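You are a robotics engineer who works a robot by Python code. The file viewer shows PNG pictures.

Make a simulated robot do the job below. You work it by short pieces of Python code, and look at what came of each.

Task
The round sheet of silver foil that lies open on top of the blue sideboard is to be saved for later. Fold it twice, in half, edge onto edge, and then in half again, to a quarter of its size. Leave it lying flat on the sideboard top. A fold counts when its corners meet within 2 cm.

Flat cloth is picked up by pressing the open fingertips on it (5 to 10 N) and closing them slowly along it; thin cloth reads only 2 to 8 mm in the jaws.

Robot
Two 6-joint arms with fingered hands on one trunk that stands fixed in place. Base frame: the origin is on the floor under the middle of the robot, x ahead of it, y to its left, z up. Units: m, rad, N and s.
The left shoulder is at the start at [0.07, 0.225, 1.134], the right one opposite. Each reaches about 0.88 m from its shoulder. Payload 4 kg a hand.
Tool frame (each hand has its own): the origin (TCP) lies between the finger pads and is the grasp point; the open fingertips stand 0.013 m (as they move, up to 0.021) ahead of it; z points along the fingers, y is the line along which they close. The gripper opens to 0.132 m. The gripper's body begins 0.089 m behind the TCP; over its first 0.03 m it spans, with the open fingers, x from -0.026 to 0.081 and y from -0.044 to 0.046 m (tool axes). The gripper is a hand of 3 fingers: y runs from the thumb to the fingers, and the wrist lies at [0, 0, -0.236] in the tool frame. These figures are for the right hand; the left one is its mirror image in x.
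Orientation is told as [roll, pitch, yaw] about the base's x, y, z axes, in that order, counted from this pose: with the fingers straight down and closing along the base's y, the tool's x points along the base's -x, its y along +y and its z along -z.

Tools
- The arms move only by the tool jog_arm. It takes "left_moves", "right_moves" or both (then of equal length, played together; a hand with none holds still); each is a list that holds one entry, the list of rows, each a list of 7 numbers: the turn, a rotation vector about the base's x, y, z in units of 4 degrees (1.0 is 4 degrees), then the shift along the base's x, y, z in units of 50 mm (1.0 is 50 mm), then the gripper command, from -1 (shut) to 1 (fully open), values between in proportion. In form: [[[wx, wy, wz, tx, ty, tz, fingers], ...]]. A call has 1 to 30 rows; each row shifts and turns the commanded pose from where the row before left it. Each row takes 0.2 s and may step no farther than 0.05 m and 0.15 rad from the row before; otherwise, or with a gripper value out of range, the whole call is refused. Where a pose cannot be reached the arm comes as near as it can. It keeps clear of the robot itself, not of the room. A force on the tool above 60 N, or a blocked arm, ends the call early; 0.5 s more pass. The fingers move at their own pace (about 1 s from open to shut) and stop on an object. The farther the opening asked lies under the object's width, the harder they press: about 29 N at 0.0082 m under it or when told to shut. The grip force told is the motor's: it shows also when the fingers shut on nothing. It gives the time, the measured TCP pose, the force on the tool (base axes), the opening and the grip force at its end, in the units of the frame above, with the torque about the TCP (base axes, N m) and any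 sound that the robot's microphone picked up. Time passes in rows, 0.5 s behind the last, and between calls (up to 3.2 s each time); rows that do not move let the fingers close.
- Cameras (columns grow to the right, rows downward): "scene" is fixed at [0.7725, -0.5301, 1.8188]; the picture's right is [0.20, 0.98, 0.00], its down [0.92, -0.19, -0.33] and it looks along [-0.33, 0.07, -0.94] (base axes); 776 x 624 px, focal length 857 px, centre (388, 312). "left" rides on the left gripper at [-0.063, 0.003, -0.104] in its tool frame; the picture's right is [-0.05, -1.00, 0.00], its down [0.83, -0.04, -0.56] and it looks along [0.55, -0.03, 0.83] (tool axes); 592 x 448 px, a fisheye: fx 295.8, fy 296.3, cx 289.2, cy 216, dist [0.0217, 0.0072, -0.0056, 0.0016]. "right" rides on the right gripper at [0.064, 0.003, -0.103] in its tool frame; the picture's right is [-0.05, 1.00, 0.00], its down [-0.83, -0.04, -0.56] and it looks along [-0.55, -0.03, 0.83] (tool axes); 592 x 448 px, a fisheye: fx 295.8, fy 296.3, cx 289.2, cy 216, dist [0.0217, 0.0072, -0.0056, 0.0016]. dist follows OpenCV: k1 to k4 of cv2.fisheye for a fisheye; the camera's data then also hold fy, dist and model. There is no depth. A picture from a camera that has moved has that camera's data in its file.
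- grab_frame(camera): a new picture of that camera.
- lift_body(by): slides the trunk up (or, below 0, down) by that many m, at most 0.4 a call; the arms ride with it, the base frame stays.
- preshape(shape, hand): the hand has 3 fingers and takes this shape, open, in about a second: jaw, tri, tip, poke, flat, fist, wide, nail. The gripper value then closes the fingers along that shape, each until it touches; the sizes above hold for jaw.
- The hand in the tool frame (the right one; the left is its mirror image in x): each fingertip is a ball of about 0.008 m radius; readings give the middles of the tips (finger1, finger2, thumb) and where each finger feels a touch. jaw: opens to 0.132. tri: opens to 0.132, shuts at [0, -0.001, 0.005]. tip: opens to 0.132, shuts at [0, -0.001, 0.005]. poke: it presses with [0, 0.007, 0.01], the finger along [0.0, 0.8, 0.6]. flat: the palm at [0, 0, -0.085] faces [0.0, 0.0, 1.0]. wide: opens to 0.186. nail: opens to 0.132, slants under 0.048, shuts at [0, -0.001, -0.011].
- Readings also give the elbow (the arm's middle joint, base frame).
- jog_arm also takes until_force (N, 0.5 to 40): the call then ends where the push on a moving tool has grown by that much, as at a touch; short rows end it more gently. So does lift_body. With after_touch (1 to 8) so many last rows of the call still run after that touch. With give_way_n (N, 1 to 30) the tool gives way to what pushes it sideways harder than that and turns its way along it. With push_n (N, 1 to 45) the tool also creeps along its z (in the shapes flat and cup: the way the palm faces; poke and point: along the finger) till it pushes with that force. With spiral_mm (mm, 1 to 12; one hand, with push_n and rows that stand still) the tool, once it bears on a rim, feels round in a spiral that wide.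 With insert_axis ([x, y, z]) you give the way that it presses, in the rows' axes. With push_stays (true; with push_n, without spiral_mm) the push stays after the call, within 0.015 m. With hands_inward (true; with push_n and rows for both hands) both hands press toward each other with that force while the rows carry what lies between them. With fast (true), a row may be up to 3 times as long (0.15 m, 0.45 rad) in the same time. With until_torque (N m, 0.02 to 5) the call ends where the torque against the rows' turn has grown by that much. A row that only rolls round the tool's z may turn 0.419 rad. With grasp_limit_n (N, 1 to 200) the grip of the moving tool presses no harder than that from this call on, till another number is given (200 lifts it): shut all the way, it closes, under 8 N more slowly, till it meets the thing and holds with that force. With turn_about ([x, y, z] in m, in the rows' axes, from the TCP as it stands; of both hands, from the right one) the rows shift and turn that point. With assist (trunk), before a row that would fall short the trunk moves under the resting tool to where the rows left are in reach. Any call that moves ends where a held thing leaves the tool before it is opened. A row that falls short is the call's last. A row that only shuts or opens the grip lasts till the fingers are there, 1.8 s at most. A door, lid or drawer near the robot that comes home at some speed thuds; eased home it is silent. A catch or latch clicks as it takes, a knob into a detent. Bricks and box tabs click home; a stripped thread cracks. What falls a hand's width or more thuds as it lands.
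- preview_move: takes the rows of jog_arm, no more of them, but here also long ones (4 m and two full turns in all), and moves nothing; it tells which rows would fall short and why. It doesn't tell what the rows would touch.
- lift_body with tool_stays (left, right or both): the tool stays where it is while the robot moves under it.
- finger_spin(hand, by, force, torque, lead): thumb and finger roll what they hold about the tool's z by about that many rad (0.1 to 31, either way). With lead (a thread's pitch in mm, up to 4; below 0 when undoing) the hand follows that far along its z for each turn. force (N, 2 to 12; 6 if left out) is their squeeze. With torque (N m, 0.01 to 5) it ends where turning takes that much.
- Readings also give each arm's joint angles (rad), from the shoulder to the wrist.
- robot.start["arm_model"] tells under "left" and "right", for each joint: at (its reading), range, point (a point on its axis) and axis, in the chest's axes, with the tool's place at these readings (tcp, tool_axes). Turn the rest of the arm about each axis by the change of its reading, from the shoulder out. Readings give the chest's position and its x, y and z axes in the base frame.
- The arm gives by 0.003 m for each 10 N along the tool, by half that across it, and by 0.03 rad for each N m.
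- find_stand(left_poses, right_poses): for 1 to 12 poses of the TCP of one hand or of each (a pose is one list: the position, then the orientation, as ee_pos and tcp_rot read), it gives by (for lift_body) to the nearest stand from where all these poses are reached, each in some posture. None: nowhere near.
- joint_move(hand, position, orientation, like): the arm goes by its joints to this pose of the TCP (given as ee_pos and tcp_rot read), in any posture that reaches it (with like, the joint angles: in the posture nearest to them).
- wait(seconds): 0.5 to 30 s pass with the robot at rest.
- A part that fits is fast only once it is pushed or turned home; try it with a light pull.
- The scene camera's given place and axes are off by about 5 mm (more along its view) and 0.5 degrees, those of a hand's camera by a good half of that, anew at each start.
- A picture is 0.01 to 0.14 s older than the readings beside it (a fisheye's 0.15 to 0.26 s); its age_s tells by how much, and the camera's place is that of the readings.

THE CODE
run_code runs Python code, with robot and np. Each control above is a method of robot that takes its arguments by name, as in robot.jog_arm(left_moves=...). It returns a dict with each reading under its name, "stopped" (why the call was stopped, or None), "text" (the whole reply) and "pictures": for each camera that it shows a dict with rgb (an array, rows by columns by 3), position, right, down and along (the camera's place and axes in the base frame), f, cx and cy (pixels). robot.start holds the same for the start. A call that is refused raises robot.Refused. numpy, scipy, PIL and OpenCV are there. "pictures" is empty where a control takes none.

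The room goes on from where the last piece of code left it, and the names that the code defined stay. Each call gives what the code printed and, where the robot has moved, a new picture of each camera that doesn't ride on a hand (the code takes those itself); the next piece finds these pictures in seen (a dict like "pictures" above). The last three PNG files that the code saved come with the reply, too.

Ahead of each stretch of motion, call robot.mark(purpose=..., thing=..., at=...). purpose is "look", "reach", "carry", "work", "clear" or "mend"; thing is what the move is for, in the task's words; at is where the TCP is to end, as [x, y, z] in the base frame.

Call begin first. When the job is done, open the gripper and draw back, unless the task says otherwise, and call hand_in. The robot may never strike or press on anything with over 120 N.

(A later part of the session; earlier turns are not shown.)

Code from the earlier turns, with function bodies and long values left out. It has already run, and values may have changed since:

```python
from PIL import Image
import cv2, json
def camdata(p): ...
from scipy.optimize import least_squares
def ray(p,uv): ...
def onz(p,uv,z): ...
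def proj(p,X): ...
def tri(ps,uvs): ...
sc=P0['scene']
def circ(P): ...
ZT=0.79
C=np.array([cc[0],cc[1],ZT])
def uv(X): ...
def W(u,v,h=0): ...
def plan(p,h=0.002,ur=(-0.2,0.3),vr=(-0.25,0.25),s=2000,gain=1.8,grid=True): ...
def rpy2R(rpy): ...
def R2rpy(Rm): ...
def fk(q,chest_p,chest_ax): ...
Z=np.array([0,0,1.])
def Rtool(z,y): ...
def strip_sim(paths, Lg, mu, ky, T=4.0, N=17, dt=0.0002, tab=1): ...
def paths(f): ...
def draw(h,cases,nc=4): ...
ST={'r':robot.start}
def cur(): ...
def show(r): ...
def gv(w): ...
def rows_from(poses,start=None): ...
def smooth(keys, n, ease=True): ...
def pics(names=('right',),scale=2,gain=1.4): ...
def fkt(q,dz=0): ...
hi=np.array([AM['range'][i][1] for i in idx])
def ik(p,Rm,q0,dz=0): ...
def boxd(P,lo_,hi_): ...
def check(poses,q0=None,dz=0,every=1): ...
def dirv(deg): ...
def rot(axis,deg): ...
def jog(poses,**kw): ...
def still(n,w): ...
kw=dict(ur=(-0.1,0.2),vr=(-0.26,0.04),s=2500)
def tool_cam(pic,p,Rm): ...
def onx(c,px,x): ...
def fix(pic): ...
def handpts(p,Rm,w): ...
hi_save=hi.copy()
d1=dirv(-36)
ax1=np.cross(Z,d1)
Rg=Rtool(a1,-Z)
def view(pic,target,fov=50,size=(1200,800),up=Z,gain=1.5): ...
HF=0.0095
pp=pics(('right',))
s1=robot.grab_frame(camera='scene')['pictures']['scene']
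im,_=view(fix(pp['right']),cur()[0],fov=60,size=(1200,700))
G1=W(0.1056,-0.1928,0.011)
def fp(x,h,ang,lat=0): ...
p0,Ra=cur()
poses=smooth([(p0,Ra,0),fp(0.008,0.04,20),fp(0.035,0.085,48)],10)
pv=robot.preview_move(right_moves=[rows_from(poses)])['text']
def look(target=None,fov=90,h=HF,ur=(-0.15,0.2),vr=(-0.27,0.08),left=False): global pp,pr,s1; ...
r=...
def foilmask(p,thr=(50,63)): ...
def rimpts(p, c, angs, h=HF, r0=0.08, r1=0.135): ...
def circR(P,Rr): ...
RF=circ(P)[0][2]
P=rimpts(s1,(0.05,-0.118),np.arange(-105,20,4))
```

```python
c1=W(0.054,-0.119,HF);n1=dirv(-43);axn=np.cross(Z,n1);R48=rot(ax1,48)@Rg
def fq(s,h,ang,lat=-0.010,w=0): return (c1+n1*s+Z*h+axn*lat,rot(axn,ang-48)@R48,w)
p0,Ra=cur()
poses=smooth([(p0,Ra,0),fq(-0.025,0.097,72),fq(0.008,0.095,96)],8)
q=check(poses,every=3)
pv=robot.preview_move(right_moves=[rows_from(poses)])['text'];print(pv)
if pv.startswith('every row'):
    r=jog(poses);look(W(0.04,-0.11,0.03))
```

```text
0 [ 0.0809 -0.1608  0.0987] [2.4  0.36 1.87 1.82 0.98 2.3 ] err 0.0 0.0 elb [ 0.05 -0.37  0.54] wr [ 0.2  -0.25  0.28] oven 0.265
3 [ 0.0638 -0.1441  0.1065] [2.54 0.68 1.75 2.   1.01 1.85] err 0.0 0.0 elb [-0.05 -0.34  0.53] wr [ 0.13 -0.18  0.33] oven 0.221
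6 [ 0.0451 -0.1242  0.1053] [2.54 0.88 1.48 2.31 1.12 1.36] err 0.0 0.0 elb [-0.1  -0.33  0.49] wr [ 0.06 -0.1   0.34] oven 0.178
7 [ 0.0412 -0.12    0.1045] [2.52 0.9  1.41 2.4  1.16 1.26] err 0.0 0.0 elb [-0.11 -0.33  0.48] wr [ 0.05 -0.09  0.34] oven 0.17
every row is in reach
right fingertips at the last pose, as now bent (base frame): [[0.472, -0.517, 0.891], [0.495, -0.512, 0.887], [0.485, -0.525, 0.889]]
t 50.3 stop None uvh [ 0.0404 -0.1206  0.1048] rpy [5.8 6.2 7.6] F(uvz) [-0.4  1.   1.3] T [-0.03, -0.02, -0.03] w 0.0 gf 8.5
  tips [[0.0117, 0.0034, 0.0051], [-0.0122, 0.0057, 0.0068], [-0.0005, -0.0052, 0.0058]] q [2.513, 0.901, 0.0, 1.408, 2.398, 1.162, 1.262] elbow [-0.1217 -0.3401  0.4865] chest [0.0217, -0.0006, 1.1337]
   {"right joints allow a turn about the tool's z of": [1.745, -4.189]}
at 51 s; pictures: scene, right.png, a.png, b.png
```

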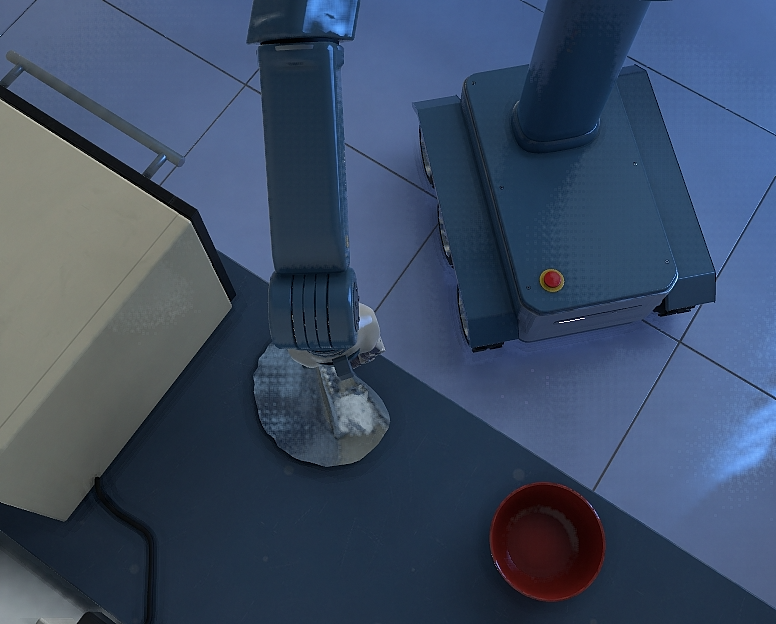

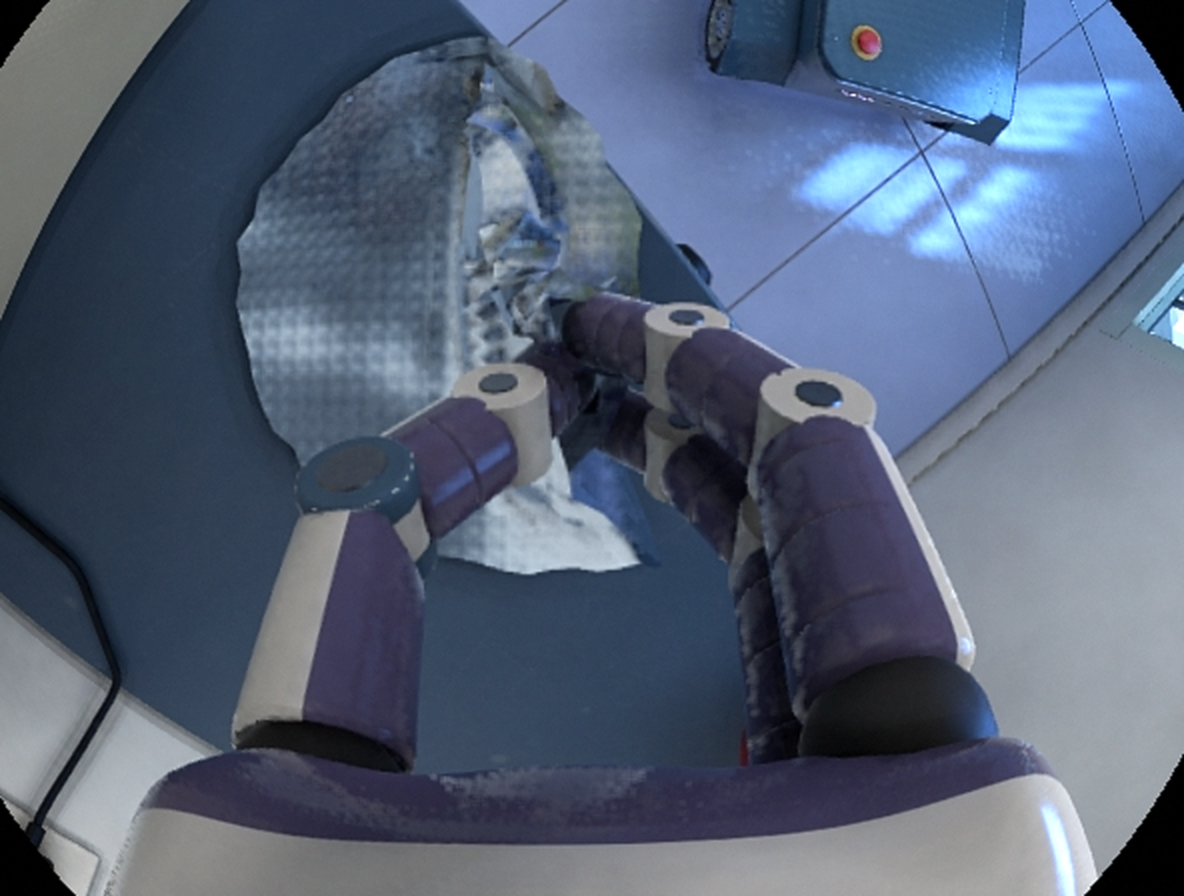

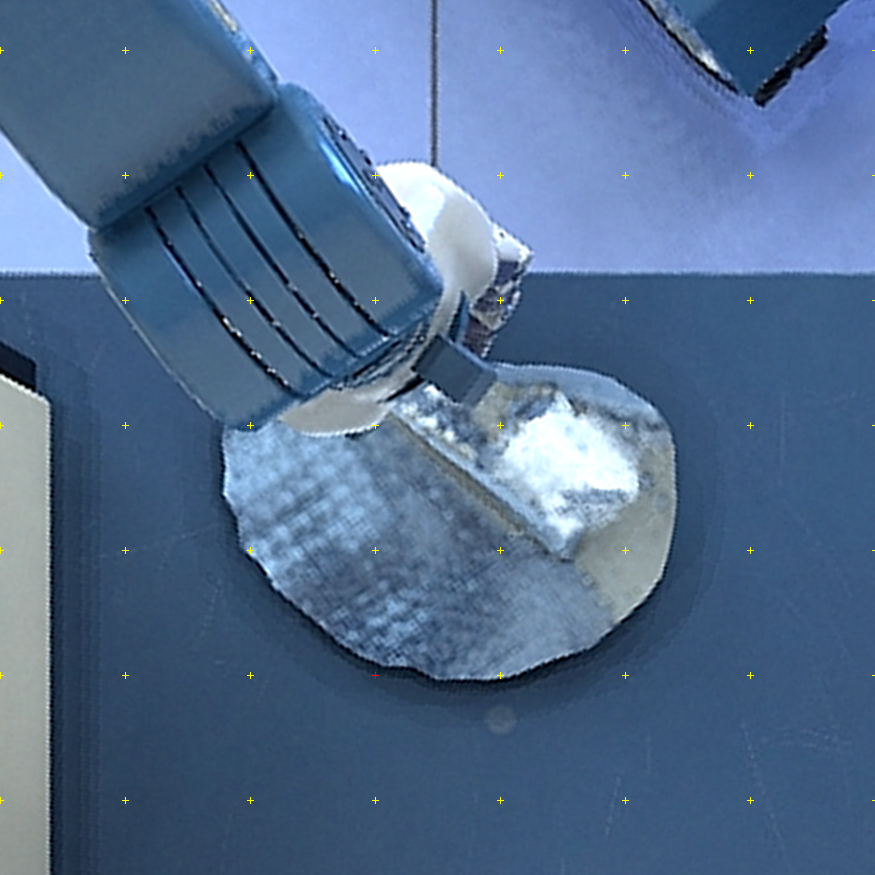

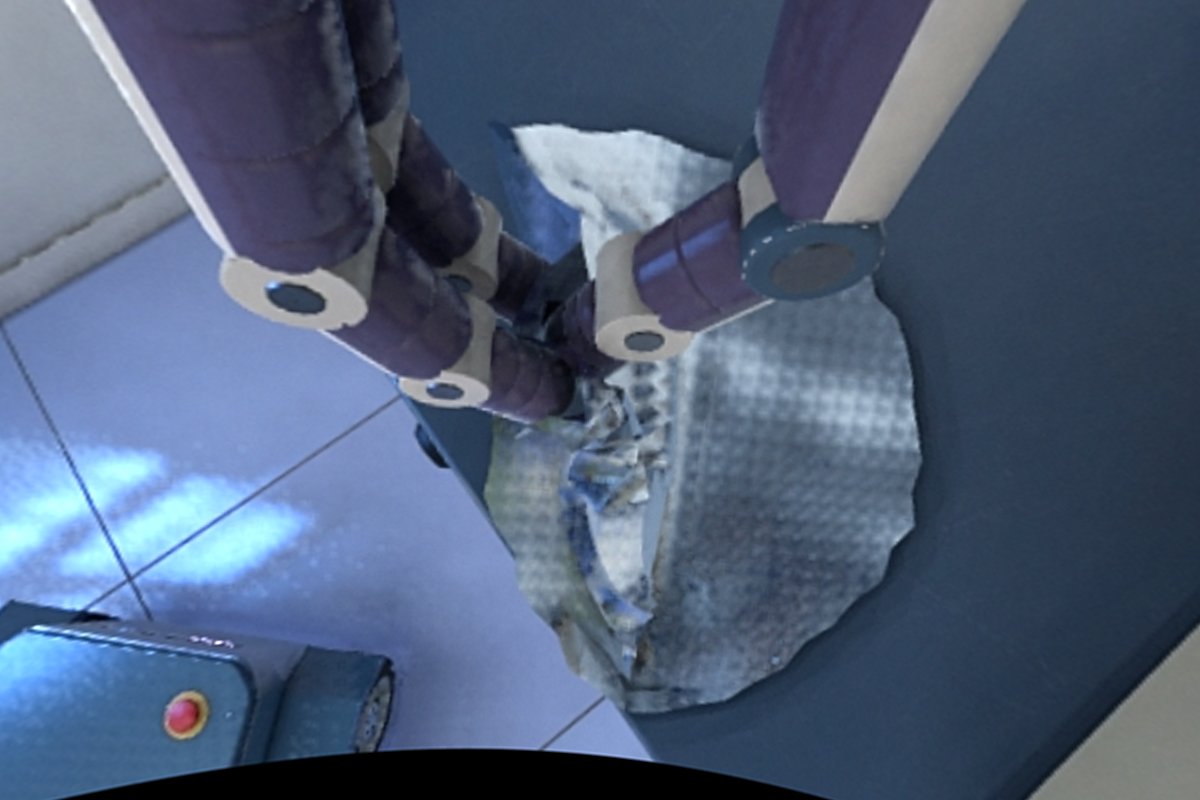

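```python
def crop(p,box,k,gain=1.5,grid=20):
    x0,y0,x1,y1=box;im=np.clip(p['rgb'][y0:y1,x0:x1].astype(np.float32)*gain,0,255).astype(np.uint8)
    im=cv2.resize(im,None,fx=k,fy=k,interpolation=cv2.INTER_CUBIC)
    if grid:
        for x in range((x0//grid+1)*grid,x1,grid):
            cv2.putText(im,str(x),(int((x-x0+.5)*k)-12,12),0,0.4,(255,255,0));cv2.line(im,(int((x-x0+.5)*k),14),(int((x-x0+.5)*k),22),(255,255,0))
        for y in range((y0//grid+1)*grid,y1,grid):
            cv2.putText(im,str(y),(0,int((y-y0+.5)*k)+4),0,0.4,(255,255,0));cv2.line(im,(28,int((y-y0+.5)*k)),(36,int((y-y0+.5)*k)),(255,255,0))
    return im
def avg(cam,n=4):
    ps=[robot.grab_frame(camera=cam)['pictures'][cam] for _ in range(n)];q=dict(ps[-1]);q['rgb']=np.mean([p['rgb'].astype(np.float32) for p in ps],0);return q
s1=avg('scene',2);pr=fix(avg('right',2))
Image.fromarray(crop(s1,(235,300,415,480),6)).save('a.png')
Image.fromarray(crop(pr,(100,0,360,310),4,1.3)).save('b.png')
Image.fromarray(plan(pr,h=HF,ur=(-0.1,0.18),vr=(-0.25,0.03),s=3500,gain=1.2)).save('c.png')
P=rimpts(s1,(0.045,-0.105),np.arange(-80,20,4));print(circ(P),circR(P,RF))
```

```text
(array([ 0.0369, -0.0974,  0.0989]), np.float64(0.001)) (array([ 0.0411, -0.1047]), np.float64(0.0014))
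at 55 s; pictures: a.png, b.png, c.png
```

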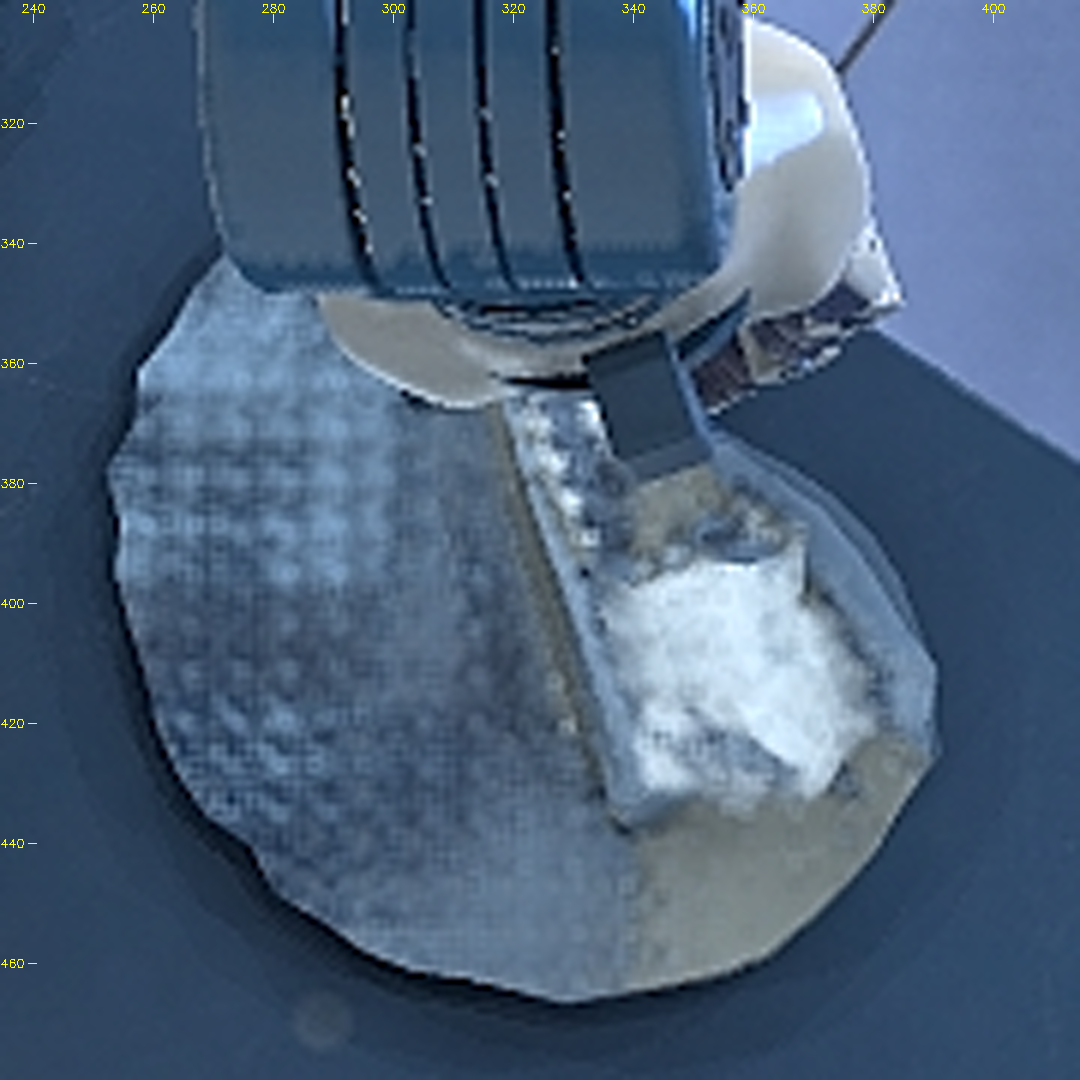

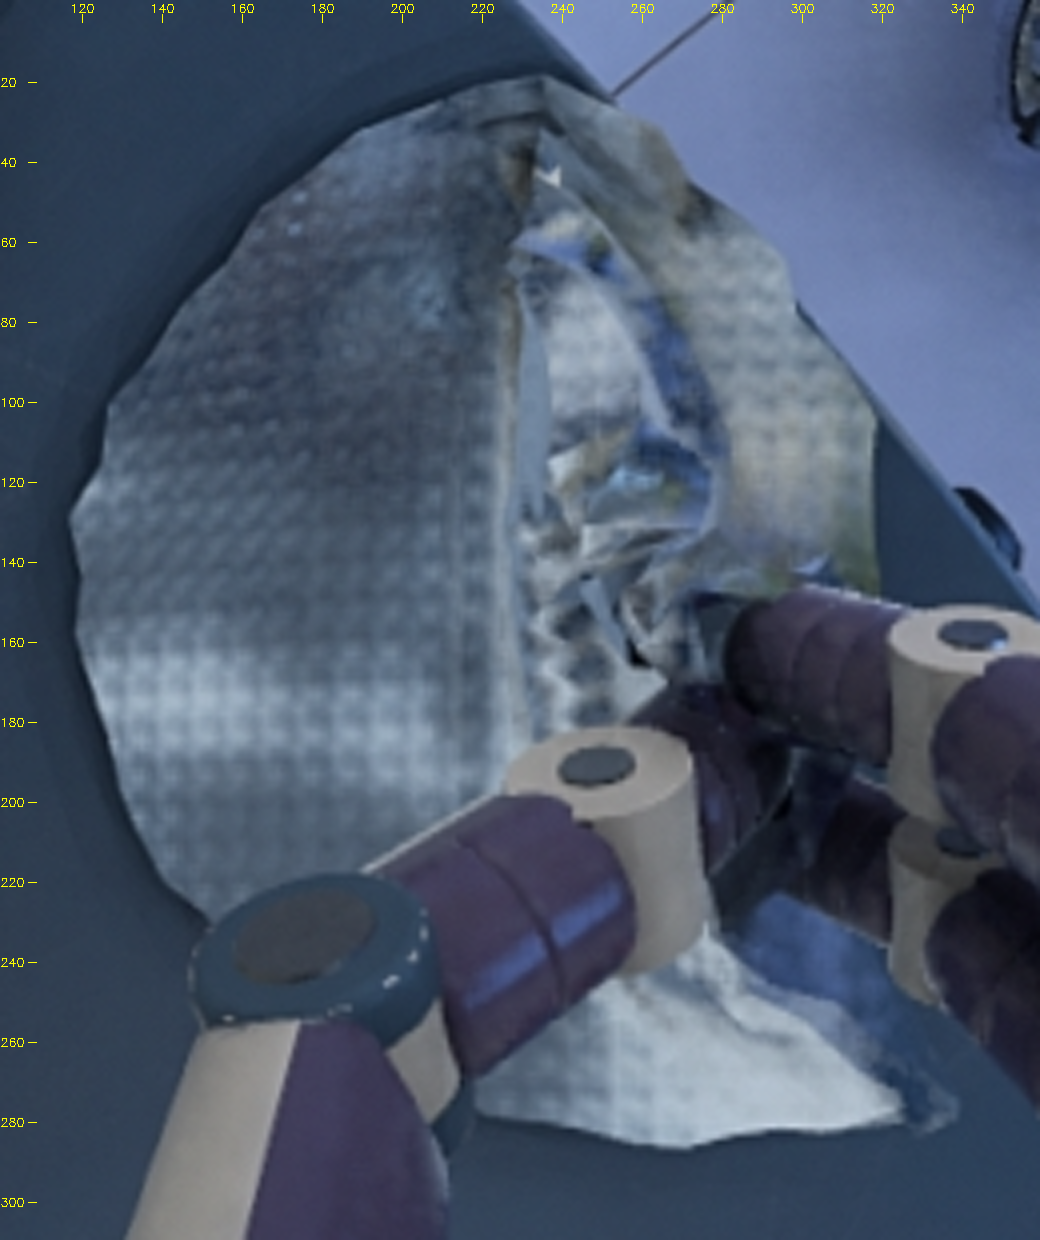

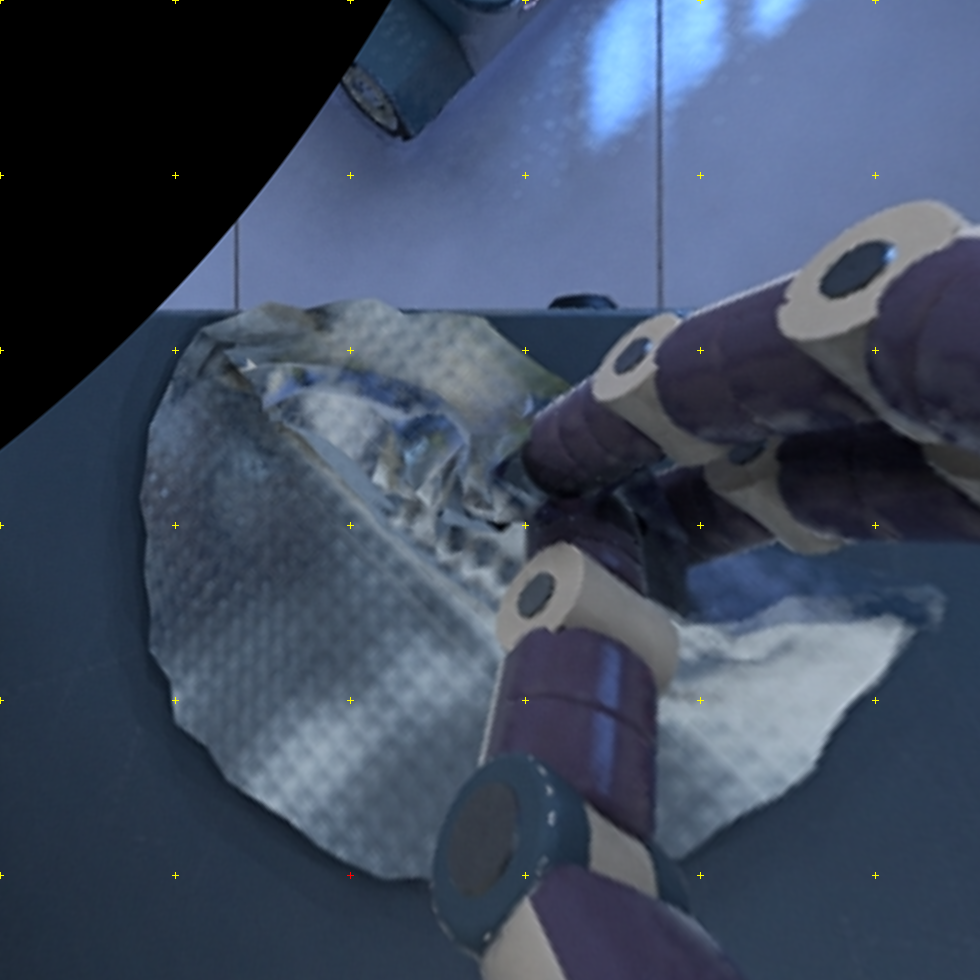

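```python
def dense(P,step=0.5):
    P=np.array(P,float);s=np.r_[0,np.cumsum(np.linalg.norm(np.diff(P,axis=0),axis=1))];t=np.arange(0,s[-1],step)
    return np.stack([np.interp(t,s,P[:,0]),np.interp(t,s,P[:,1])],1)
def epi(pa,ptsa,pb,polyb,hs=np.arange(-0.01,0.14,0.0005)):
    Db=[dense(p) for p in polyb];Db=np.vstack(Db);out=[]
    for a in ptsa:
        X=np.array([onz(pa,a,ZT+h)[0] for h in hs]);q=proj(pb,X)
        d=np.linalg.norm(q[:,None]-Db[None],axis=2).min(1)
        c=[i for i in range(1,len(d)-1) if d[i]<=d[i-1] and d[i]<d[i+1] and d[i]<0.8]
        print(a,[list(uv(X[i])[0]) for i in c])
np.set_printoptions(suppress=True,legacy='1.25')
hb=[[(235,18),(190,32),(164,52),(158,63),(146,75),(138,89),(126,101),(124,117),(117,128),(119,143),(118,158),(124,177),(128,197),(132,209),(140,221),(150,229)],[(219,277),(235,280),(250,284),(272,286),(287,282),(303,281),(325,277),(330,282),(338,277),(337,270),(330,250)]]
epi(s1,[(268,345),(257,362),(252,378),(254,396),(260,420),(266,432),(276,441),(282,449),(298,460),(315,463),(330,466),(346,463),(362,459),(379,442),(391,424),(390,410),(381,395),(370,382)],pr,hb)
print(uv(pr['position']))
print('crease end',tri([s1,pr],[(339,438),(245,262)]))
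```

```text
(268, 345) []
(257, 362) []
(252, 378) [[-0.058, -0.0508, -0.008]]
(254, 396) [[-0.0366, -0.0313, 0.0125]]
(260, 420) [[-0.0129, -0.0116, 0.012]]
(266, 432) [[0.0024, -0.0036, 0.0145]]
(276, 441) [[0.0186, -0.0016, 0.014]]
(282, 449) []
(298, 460) []
(315, 463) []
(330, 466) [[0.09, -0.0125, 0.019]]
(346, 463) [[0.1042, -0.0254, 0.0235]]
(362, 459) [[0.1177, -0.0391, 0.0275]]
(379, 442) [[0.1243, -0.0651, 0.0385]]
(391, 424) [[0.126, -0.0875, 0.055]]
(390, 410) [[0.1161, -0.1003, 0.0565], [0.1177, -0.0979, 0.069]]
(381, 395) [[0.0997, -0.1062, 0.0715], [0.0999, -0.1059, 0.073], [0.102, -0.103, 0.0875]]
(370, 382) [[0.0862, -0.1048, 0.1055]]
[[-0.0031 -0.1421  0.2133]]
crease end (array([ 0.56848305, -0.54503042,  0.82398246]), [array([ 1.5, -0.3]), array([-2.4, -0.1])])
at 55 s; pictures: none, as the robot has not moved
```

```python
p0,Ra=cur()
poses=smooth([(p0,Ra,0),fq(0.04,0.078,102,lat=-0.008),fq(0.068,0.052,106,lat=-0.006)],8)
q=check(poses,every=3)
pv=robot.preview_move(right_moves=[rows_from(poses)])['text'];print(pv)
if pv.startswith('every row'):
    r=jog(poses);look()
    Image.fromarray(plan(pr,h=HF,ur=(-0.15,0.2),vr=(-0.27,0.08),s=2500,gain=1.2)).save('b.png')
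```

```text
0 [ 0.0369 -0.116   0.1024] [2.49 0.9  1.37 2.43 1.17 1.22] err 0.0 0.0 elb [-0.1  -0.32  0.48] wr [ 0.04 -0.08  0.34] oven 0.165
3 [ 0.0204 -0.0946  0.087 ] [2.35 0.91 1.18 2.6  1.22 1.02] err 0.0 0.0 elb [-0.09 -0.31  0.46] wr [ 0.01 -0.04  0.32] oven 0.137
6 [ 0.0058 -0.0765  0.0662] [2.17 0.89 0.97 2.79 1.28 0.84] err 0.0 0.0 elb [-0.08 -0.3   0.43] wr [-0.02 -0.02  0.29] oven 0.111
7 [ 0.0032 -0.0734  0.0615] [2.13 0.89 0.93 2.83 1.3  0.81] err 0.0 0.0 elb [-0.07 -0.3   0.42] wr [-0.02 -0.01  0.29] oven 0.106
right hand would fall short: row 7, 8 (row 7: joint 4 at its end (1 is at the shoulder); short by 0.004 m and 0.017 rad; another posture of the arm reaches the last pose; with assist the robot looks for a place from which the rows are in reach)
right fingertips at the last pose, as now bent (base frame): [[0.479, -0.577, 0.849], [0.502, -0.571, 0.846], [0.491, -0.583, 0.845]]
at 58 s; pictures: scene
```

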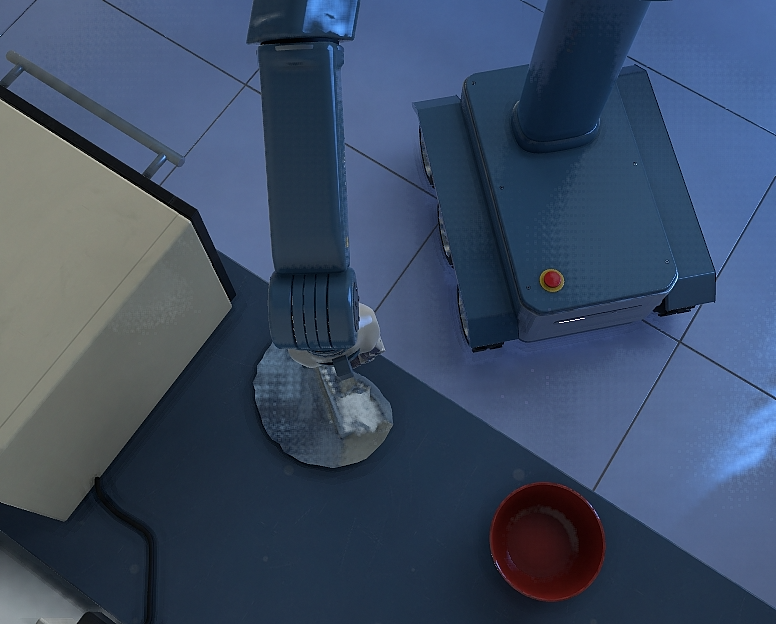

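```python
hi[3]=4.5
q0=ST['r']['right_joint angles']
for dz in [0.08,0,-0.1,-0.2]:
    for s,lat in [(0.10,-0.006),(0.10,0.03),(0.07,0.03),(0.12,0.0)]:
        out=[]
        for ang in [85,95,105,112]:
            p,Rm,_=fq(s,0.025,ang,lat=lat);q,ep,er=ik(p,Rm,q0,dz)
            out.append(f"{ang}: q4 {q[3]:4.2f} q5 {q[4]:4.2f} q6 {q[5]:4.2f}{'!' if ep>0.002 else ' '}")
        print(dz,s,lat,' | '.join(out))
hi[:]=hi_save
print(np.round(uv(C+cur()[1][:,2])[0],3))
```

```text
0.08 0.1 -0.006 85: q4 1.08 q5 2.57 q6 0.84  | 95: q4 0.86 q5 2.90 q6 1.02  | 105: q4 0.46 q5 3.25 q6 1.34  | 112: q4 0.19 q5 3.47 q6 1.54!
0.08 0.1 0.03 85: q4 0.87 q5 2.77 q6 0.92  | 95: q4 0.56 q5 3.09 q6 1.17  | 105: q4 0.19 q5 3.38 q6 1.44! | 112: q4 0.19 q5 3.47 q6 1.48!
0.08 0.07 0.03 85: q4 1.02 q5 2.68 q6 0.86  | 95: q4 0.80 q5 2.97 q6 1.05  | 105: q4 0.37 q5 3.31 q6 1.39  | 112: q4 0.19 q5 3.47 q6 1.52!
0.08 0.12 0.0 85: q4 0.95 q5 2.68 q6 0.88  | 95: q4 0.67 q5 3.02 q6 1.12  | 105: q4 0.19 q5 3.39 q6 1.46! | 112: q4 0.19 q5 3.47 q6 1.50!
0 0.1 -0.006 85: q4 1.18 q5 2.37 q6 0.99  | 95: q4 0.98 q5 2.67 q6 1.13  | 105: q4 0.69 q5 2.98 q6 1.35  | 112: q4 0.19 q5 3.34 q6 1.69 
0 0.1 0.03 85: q4 0.99 q5 2.58 q6 1.03  | 95: q4 0.74 q5 2.87 q6 1.22  | 105: q4 0.19 q5 3.27 q6 1.60  | 112: q4 0.19 q5 3.35 q6 1.63!
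0 0.07 0.03 85: q4 1.13 q5 2.51 q6 0.99  | 95: q4 0.93 q5 2.78 q6 1.13  | 105: q4 0.64 q5 3.06 q6 1.37  | 112: q4 0.19 q5 3.36 q6 1.67 
0 0.12 0.0 85: q4 1.06 q5 2.46 q6 1.02  | 95: q4 0.82 q5 2.78 q6 1.19  | 105: q4 0.33 q5 3.18 q6 1.54  | 112: q4 0.19 q5 3.33 q6 1.65!
-0.1 0.1 -0.006 85: q4 1.20 q5 2.27 q6 1.22  | 95: q4 1.00 q5 2.53 q6 1.33  | 105: q4 0.74 q5 2.81 q6 1.51  | 112: q4 0.40 q5 3.07 q6 1.74 
-0.1 0.1 0.03 85: q4 1.01 q5 2.47 q6 1.22  | 95: q4 0.77 q5 2.73 q6 1.39  | 105: q4 0.19 q5 3.12 q6 1.76  | 112: q4 0.19 q5 3.20 q6 1.79!
-0.1 0.07 0.03 85: q4 1.15 q5 2.43 q6 1.19  | 95: q4 0.96 q5 2.66 q6 1.32  | 105: q4 0.69 q5 2.91 q6 1.51  | 112: q4 0.31 q5 3.17 q6 1.77 
-0.1 0.12 0.0 85: q4 1.08 q5 2.35 q6 1.23  | 95: q4 0.85 q5 2.62 q6 1.37  | 105: q4 0.44 q5 2.96 q6 1.64  | 112: q4 0.19 q5 3.17 q6 1.81!
-0.2 0.1 -0.006 85: q4 1.10 q5 2.31 q6 1.43  | 95: q4 0.89 q5 2.53 q6 1.55  | 105: q4 0.57 q5 2.79 q6 1.75  | 112: q4 0.19 q5 3.04 q6 1.98!
-0.2 0.1 0.03 85: q4 0.89 q5 2.48 q6 1.44  | 95: q4 0.59 q5 2.72 q6 1.63  | 105: q4 0.19 q5 2.99 q6 1.89! | 112: q4 0.19 q5 3.07 q6 1.92!
-0.2 0.07 0.03 85: q4 1.04 q5 2.45 q6 1.41  | 95: q4 0.83 q5 2.65 q6 1.54  | 105: q4 0.50 q5 2.90 q6 1.77  | 112: q4 0.19 q5 3.10 q6 1.96!
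-0.2 0.12 0.0 85: q4 0.97 q5 2.37 q6 1.44  | 95: q4 0.70 q5 2.61 q6 1.60  | 105: q4 0.19 q5 2.95 q6 1.91! | 112: q4 0.19 q5 3.02 q6 1.94!
[-0.025 -0.145 -0.989]
at 58 s; pictures: none, as the robot has not moved
```

```python
p0,Ra=cur()
poses=smooth([(p0,Ra,0),fq(0.04,0.075,101,lat=-0.008),fq(0.068,0.048,101,lat=-0.006)],8)
pv=robot.preview_move(right_moves=[rows_from(poses)])['text'];print(pv)
if pv.startswith('every row'):
    r=jog(poses);look()
    Image.fromarray(plan(pr,h=HF,ur=(-0.15,0.2),vr=(-0.27,0.08),s=2500,gain=1.2)).save('b.png')
```

```text
every row is in reach
right fingertips at the last pose, as now bent (base frame): [[0.479, -0.577, 0.845], [0.502, -0.572, 0.841], [0.491, -0.584, 0.841]]
t 63.7 stop None uvh [ 0.0036 -0.0747  0.0574] rpy [10.8  5.4  7.8] F(uvz) [ 0.5  0.1 -0.4] T [0.0, 0.0, 0.01] w 0.0 gf 7.8
  tips [[0.0117, 0.0034, 0.0051], [-0.0122, 0.0057, 0.0068], [-0.0005, -0.0052, 0.0058]] q [2.201, 0.894, 0.0, 1.042, 2.695, 1.203, 0.915] elbow [-0.097  -0.3174  0.4389] chest [0.0217, -0.0007, 1.1337]
   {"right joints allow a turn about the tool's z of": [2.094, -3.84]}
at 64 s; pictures: scene, right.png, a.png, b.png
```

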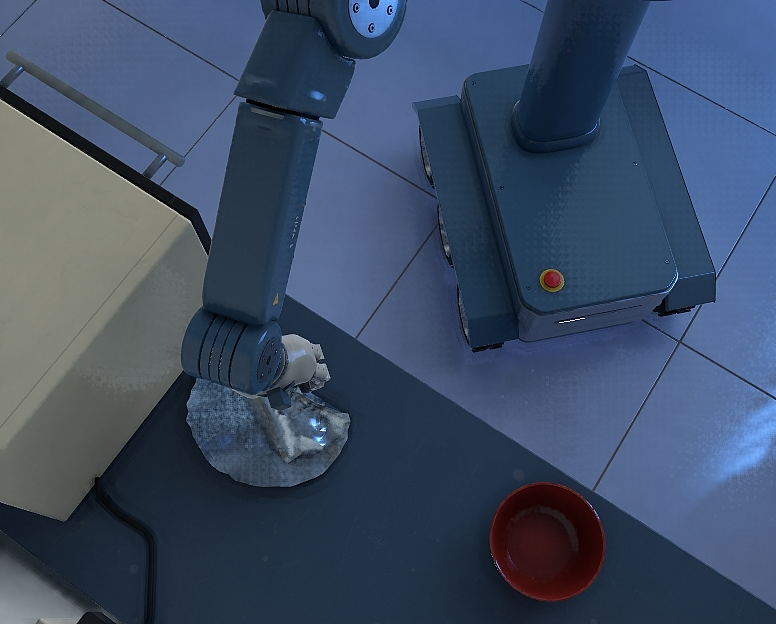

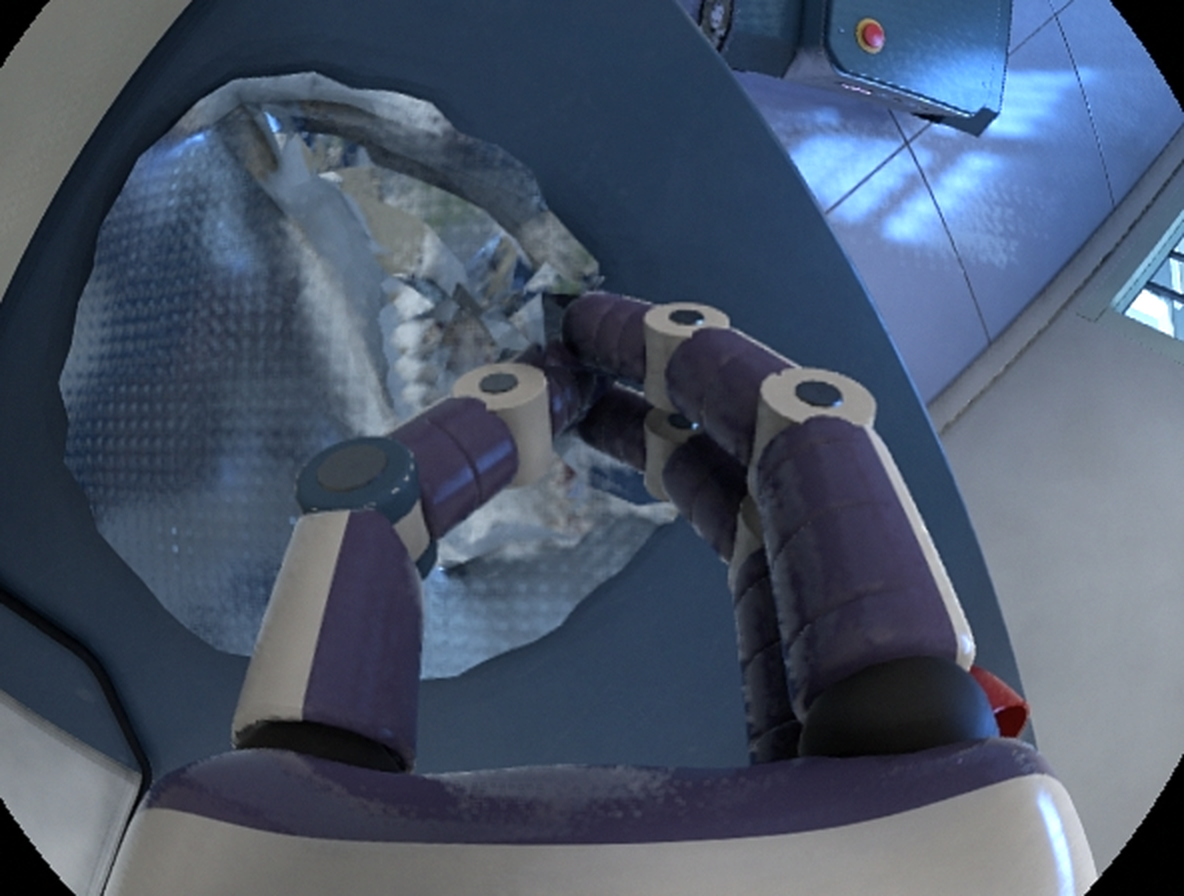

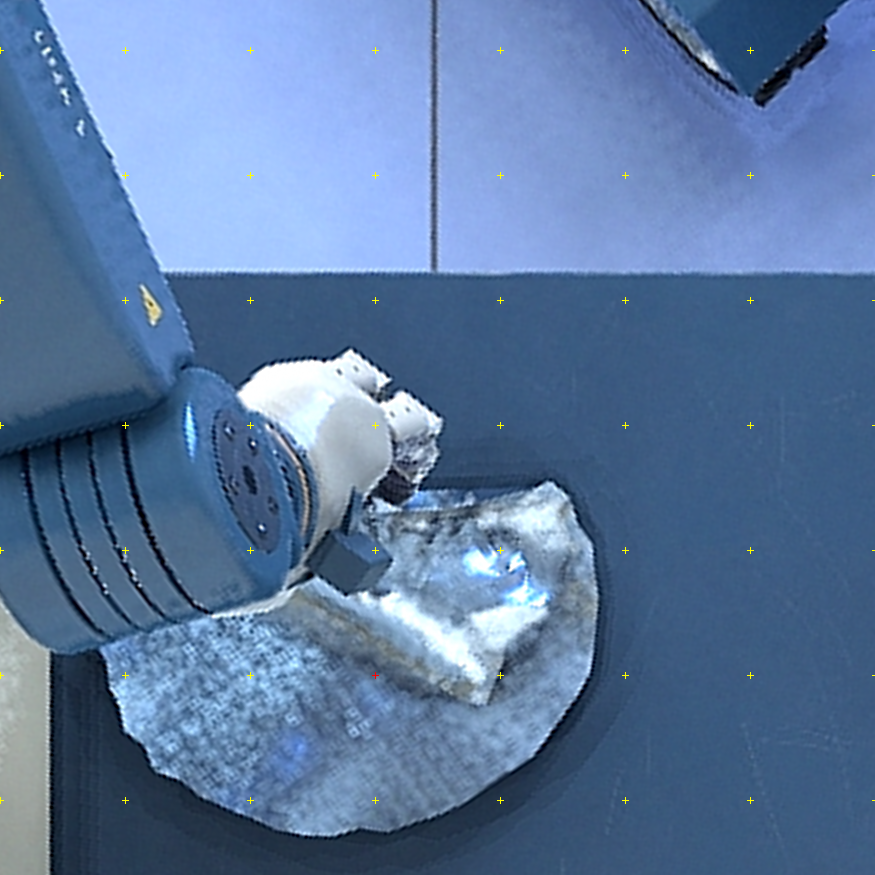

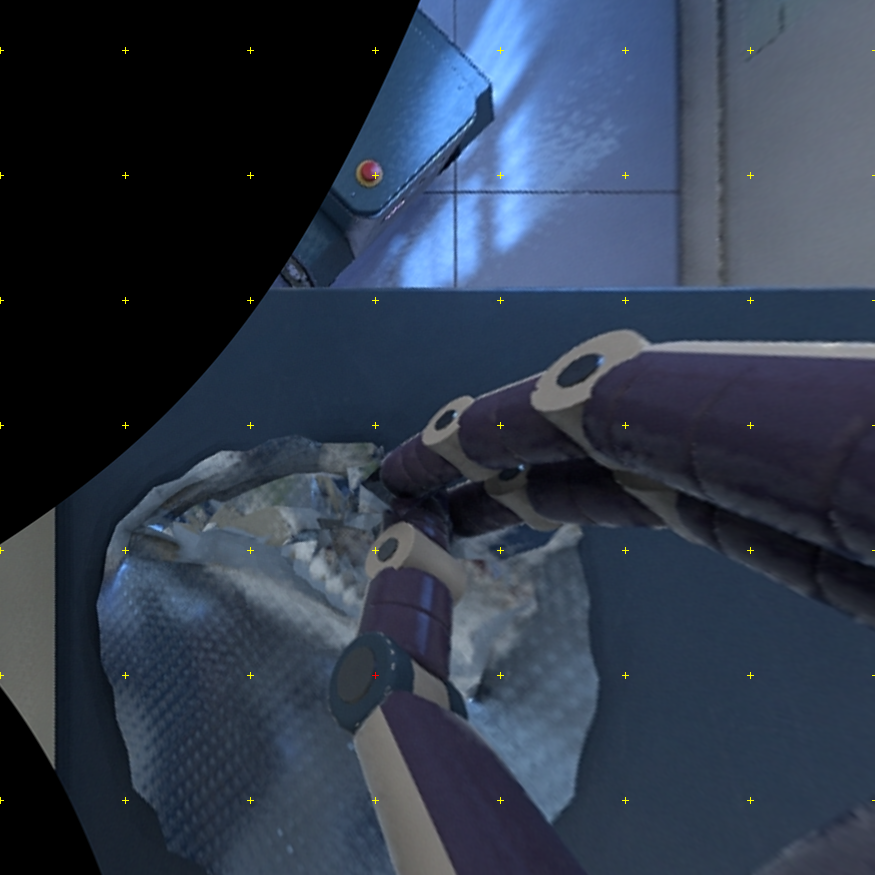

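```python
s1=avg('scene',2);pr=fix(avg('right',2))
Image.fromarray(crop(s1,(170,330,370,500),6)).save('a.png')
Image.fromarray(crop(pr,(15,20,365,360),3,1.4)).save('b.png')
print(uv(pr['position']))
```

```text
[[-0.0474 -0.0883  0.1631]]
at 64 s; pictures: a.png, b.png
```

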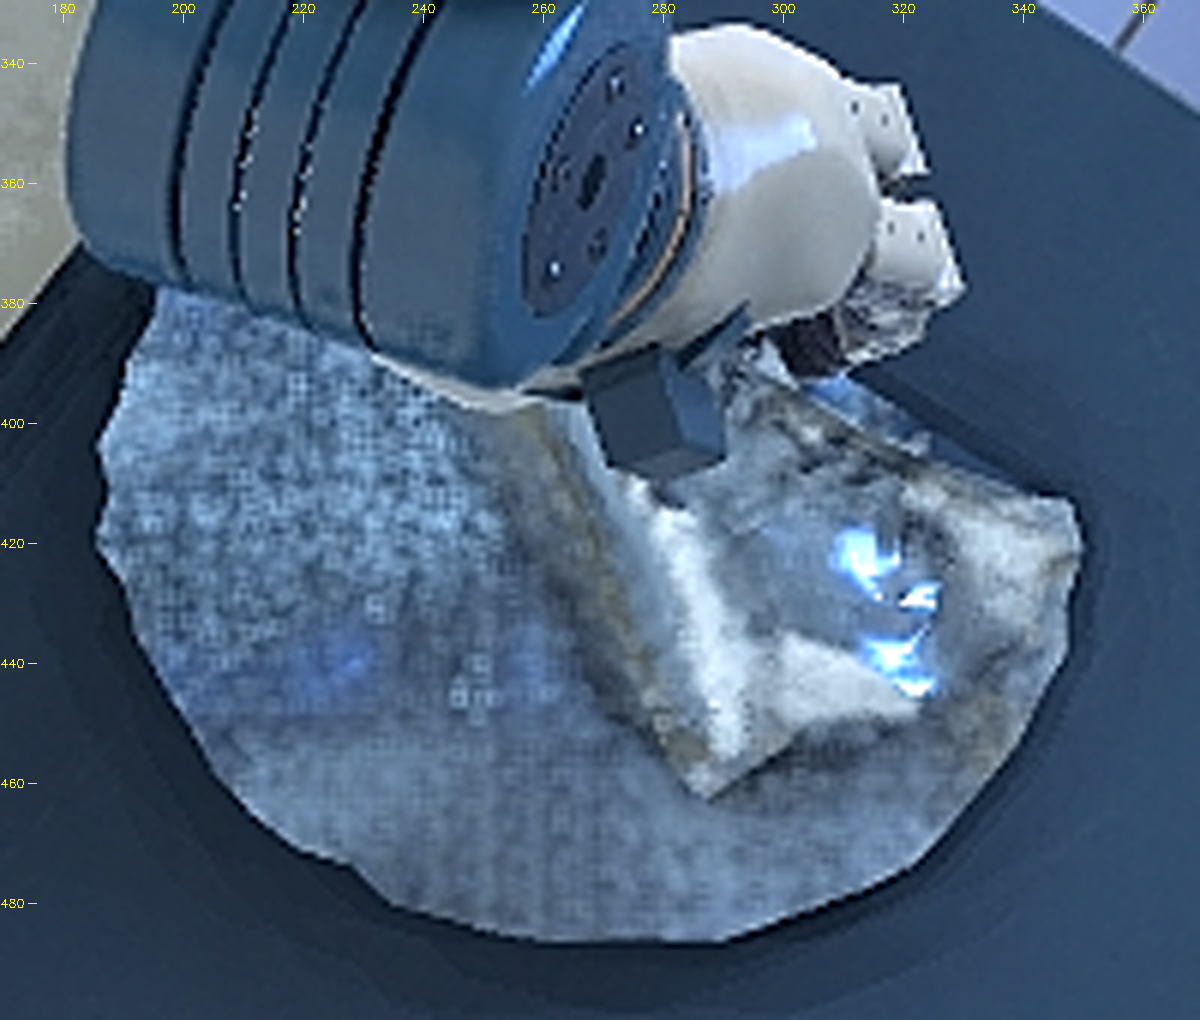

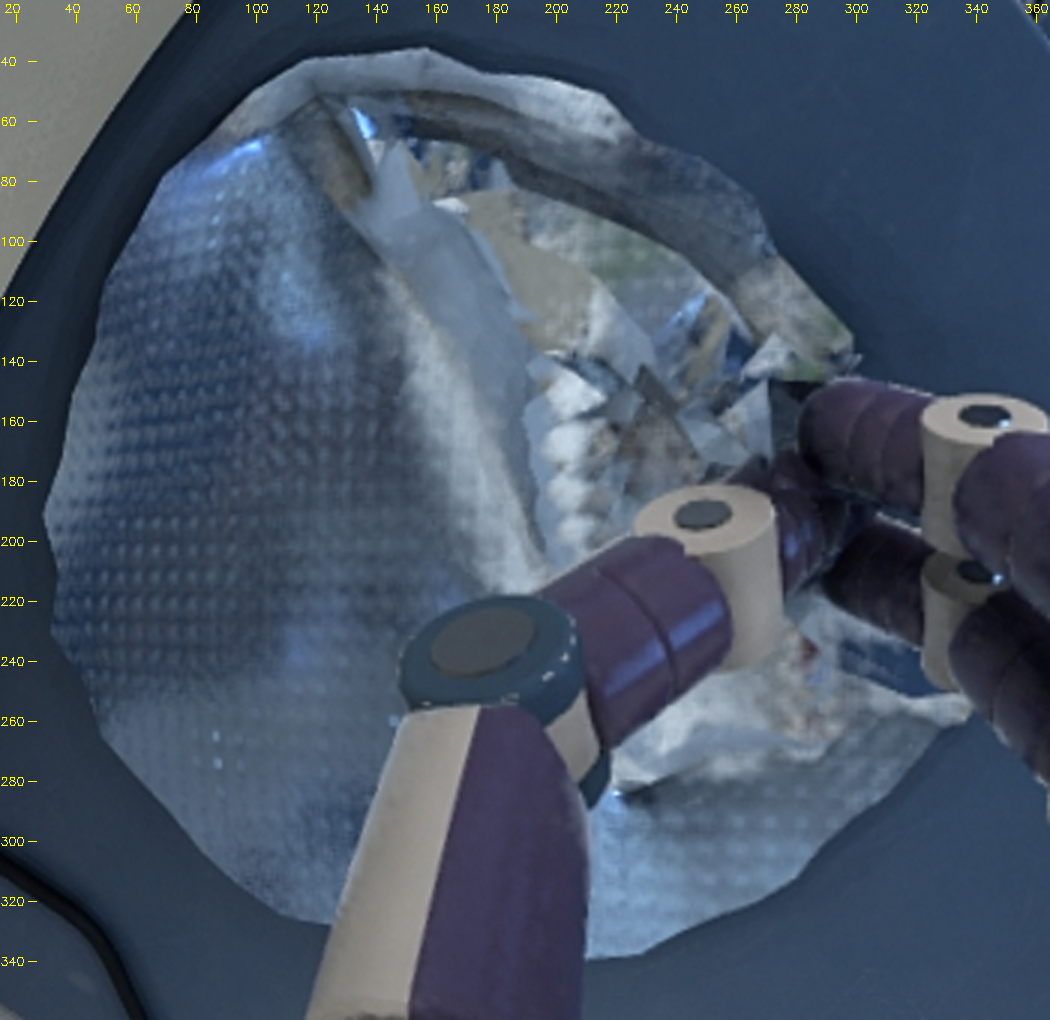

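```python
hb=[[(157,36),(116,40),(96,53),(84,67),(68,80),(61,97),(50,114),(47,131),(40,147),(36,170),(29,192),(33,213),(32,230),(44,246),(49,265),(68,284),(85,307),(107,324),(124,328)],[(210,339),(229,337),(247,327),(266,321),(281,312),(295,295),(309,286),(329,264),(337,260),(335,251)]]
epi(s1,[(195,382),(186,403),(186,420),(192,434),(207,459),(220,471),(235,480),(258,486),(290,486),(305,481),(321,474),(339,454),(347,438),(350,421),(347,413)],pr,hb)
print('crease end',[ (uv(x[0]),x[1]) for x in [tri([s1,pr],[(287,462),(221,284)])]])
```

```text
(195, 382) [[-0.1067, -0.0052, 0.0135]]
(186, 403) [[-0.0999, 0.0215, 0.0125]]
(186, 420) [[-0.0809, 0.0389, 0.031]]
(192, 434) [[-0.0628, 0.0484, 0.037]]
(207, 459) [[-0.0295, 0.0619, 0.04]]
(220, 471) [[-0.0084, 0.0645, 0.041]]
(235, 480) []
(258, 486) []
(290, 486) [[0.0658, 0.0328, 0.026]]
(305, 481) [[0.0758, 0.018, 0.019]]
(321, 474) [[0.0859, 0.0006, 0.014]]
(339, 454) [[0.0887, -0.0316, 0.0055]]
(347, 438) [[0.0857, -0.0528, 0.0055]]
(350, 421) []
(347, 413) []
crease end [(array([[0.0418, 0.0115, 0.005 ]]), [array([-1. ,  0.2]), array([ 1.6, -0.1])])]
at 64 s; pictures: none, as the robot has not moved
```

```python
p0,Ra=cur()
tg=W(0.07,-0.115,0.16)
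robot.mark(purpose='mend',thing='silver foil, first fold',at=list(tg))
poses=smooth([(p0,Ra,0),(W(0.025,-0.09,0.115),rot(Z,8)@Ra,0),(tg,rot(Z,35)@rot(axn,-8)@Ra,0)],10)
q=check(poses,every=3)
pv=robot.preview_move(right_moves=[rows_from(poses)])['text'];print(pv)
if pv.startswith('every row'):
    r=jog(poses);look()
    Image.fromarray(crop(s1,(200,280,440,520),5)).save('b.png')
```

```text
0 [ 0.0066 -0.0771  0.0682] [2.24 0.89 1.07 2.67 1.22 0.92] err 0.0 0.0 elb [-0.08 -0.3   0.44] wr [-0.   -0.03  0.3 ] oven 0.124
3 [ 0.0238 -0.0892  0.113 ] [2.38 0.87 1.15 2.59 1.28 0.91] err 0.0 0.0 elb [-0.08 -0.31  0.47] wr [ 0.02 -0.04  0.34] oven 0.149
6 [ 0.0495 -0.1045  0.1467] [2.51 0.81 1.32 2.46 1.25 0.83] err 0.0 0.0 elb [-0.08 -0.33  0.5 ] wr [ 0.07 -0.07  0.38] oven 0.183
9 [ 0.07  -0.115  0.16 ] [2.57 0.75 1.43 2.4  1.2  0.75] err 0.0 0.0 elb [-0.07 -0.34  0.52] wr [ 0.1  -0.1   0.39] oven 0.207
every row is in reach
right fingertips at the last pose, as now bent (base frame): [[0.498, -0.51, 0.947], [0.515, -0.492, 0.942], [0.513, -0.509, 0.944]]
t 66.2 stop None uvh [ 0.0695 -0.1147  0.16  ] rpy [ 3.   5.8 41.9] F(uvz) [-0.2 -0.6  0.4] T [-0.01, -0.02, -0.02] w 0.0 gf 8.2
  tips [[0.0117, 0.0034, 0.0051], [-0.0122, 0.0057, 0.0068], [-0.0005, -0.0052, 0.0058]] q [2.569, 0.754, 0.0, 1.419, 2.403, 1.201, 0.742] elbow [-0.0944 -0.3608  0.5222] chest [0.0216, -0.0007, 1.1337]
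   {"right joints allow a turn about the tool's z of": [2.269, -3.665]}
at 67 s; pictures: scene, right.png, a.png, b.png
```

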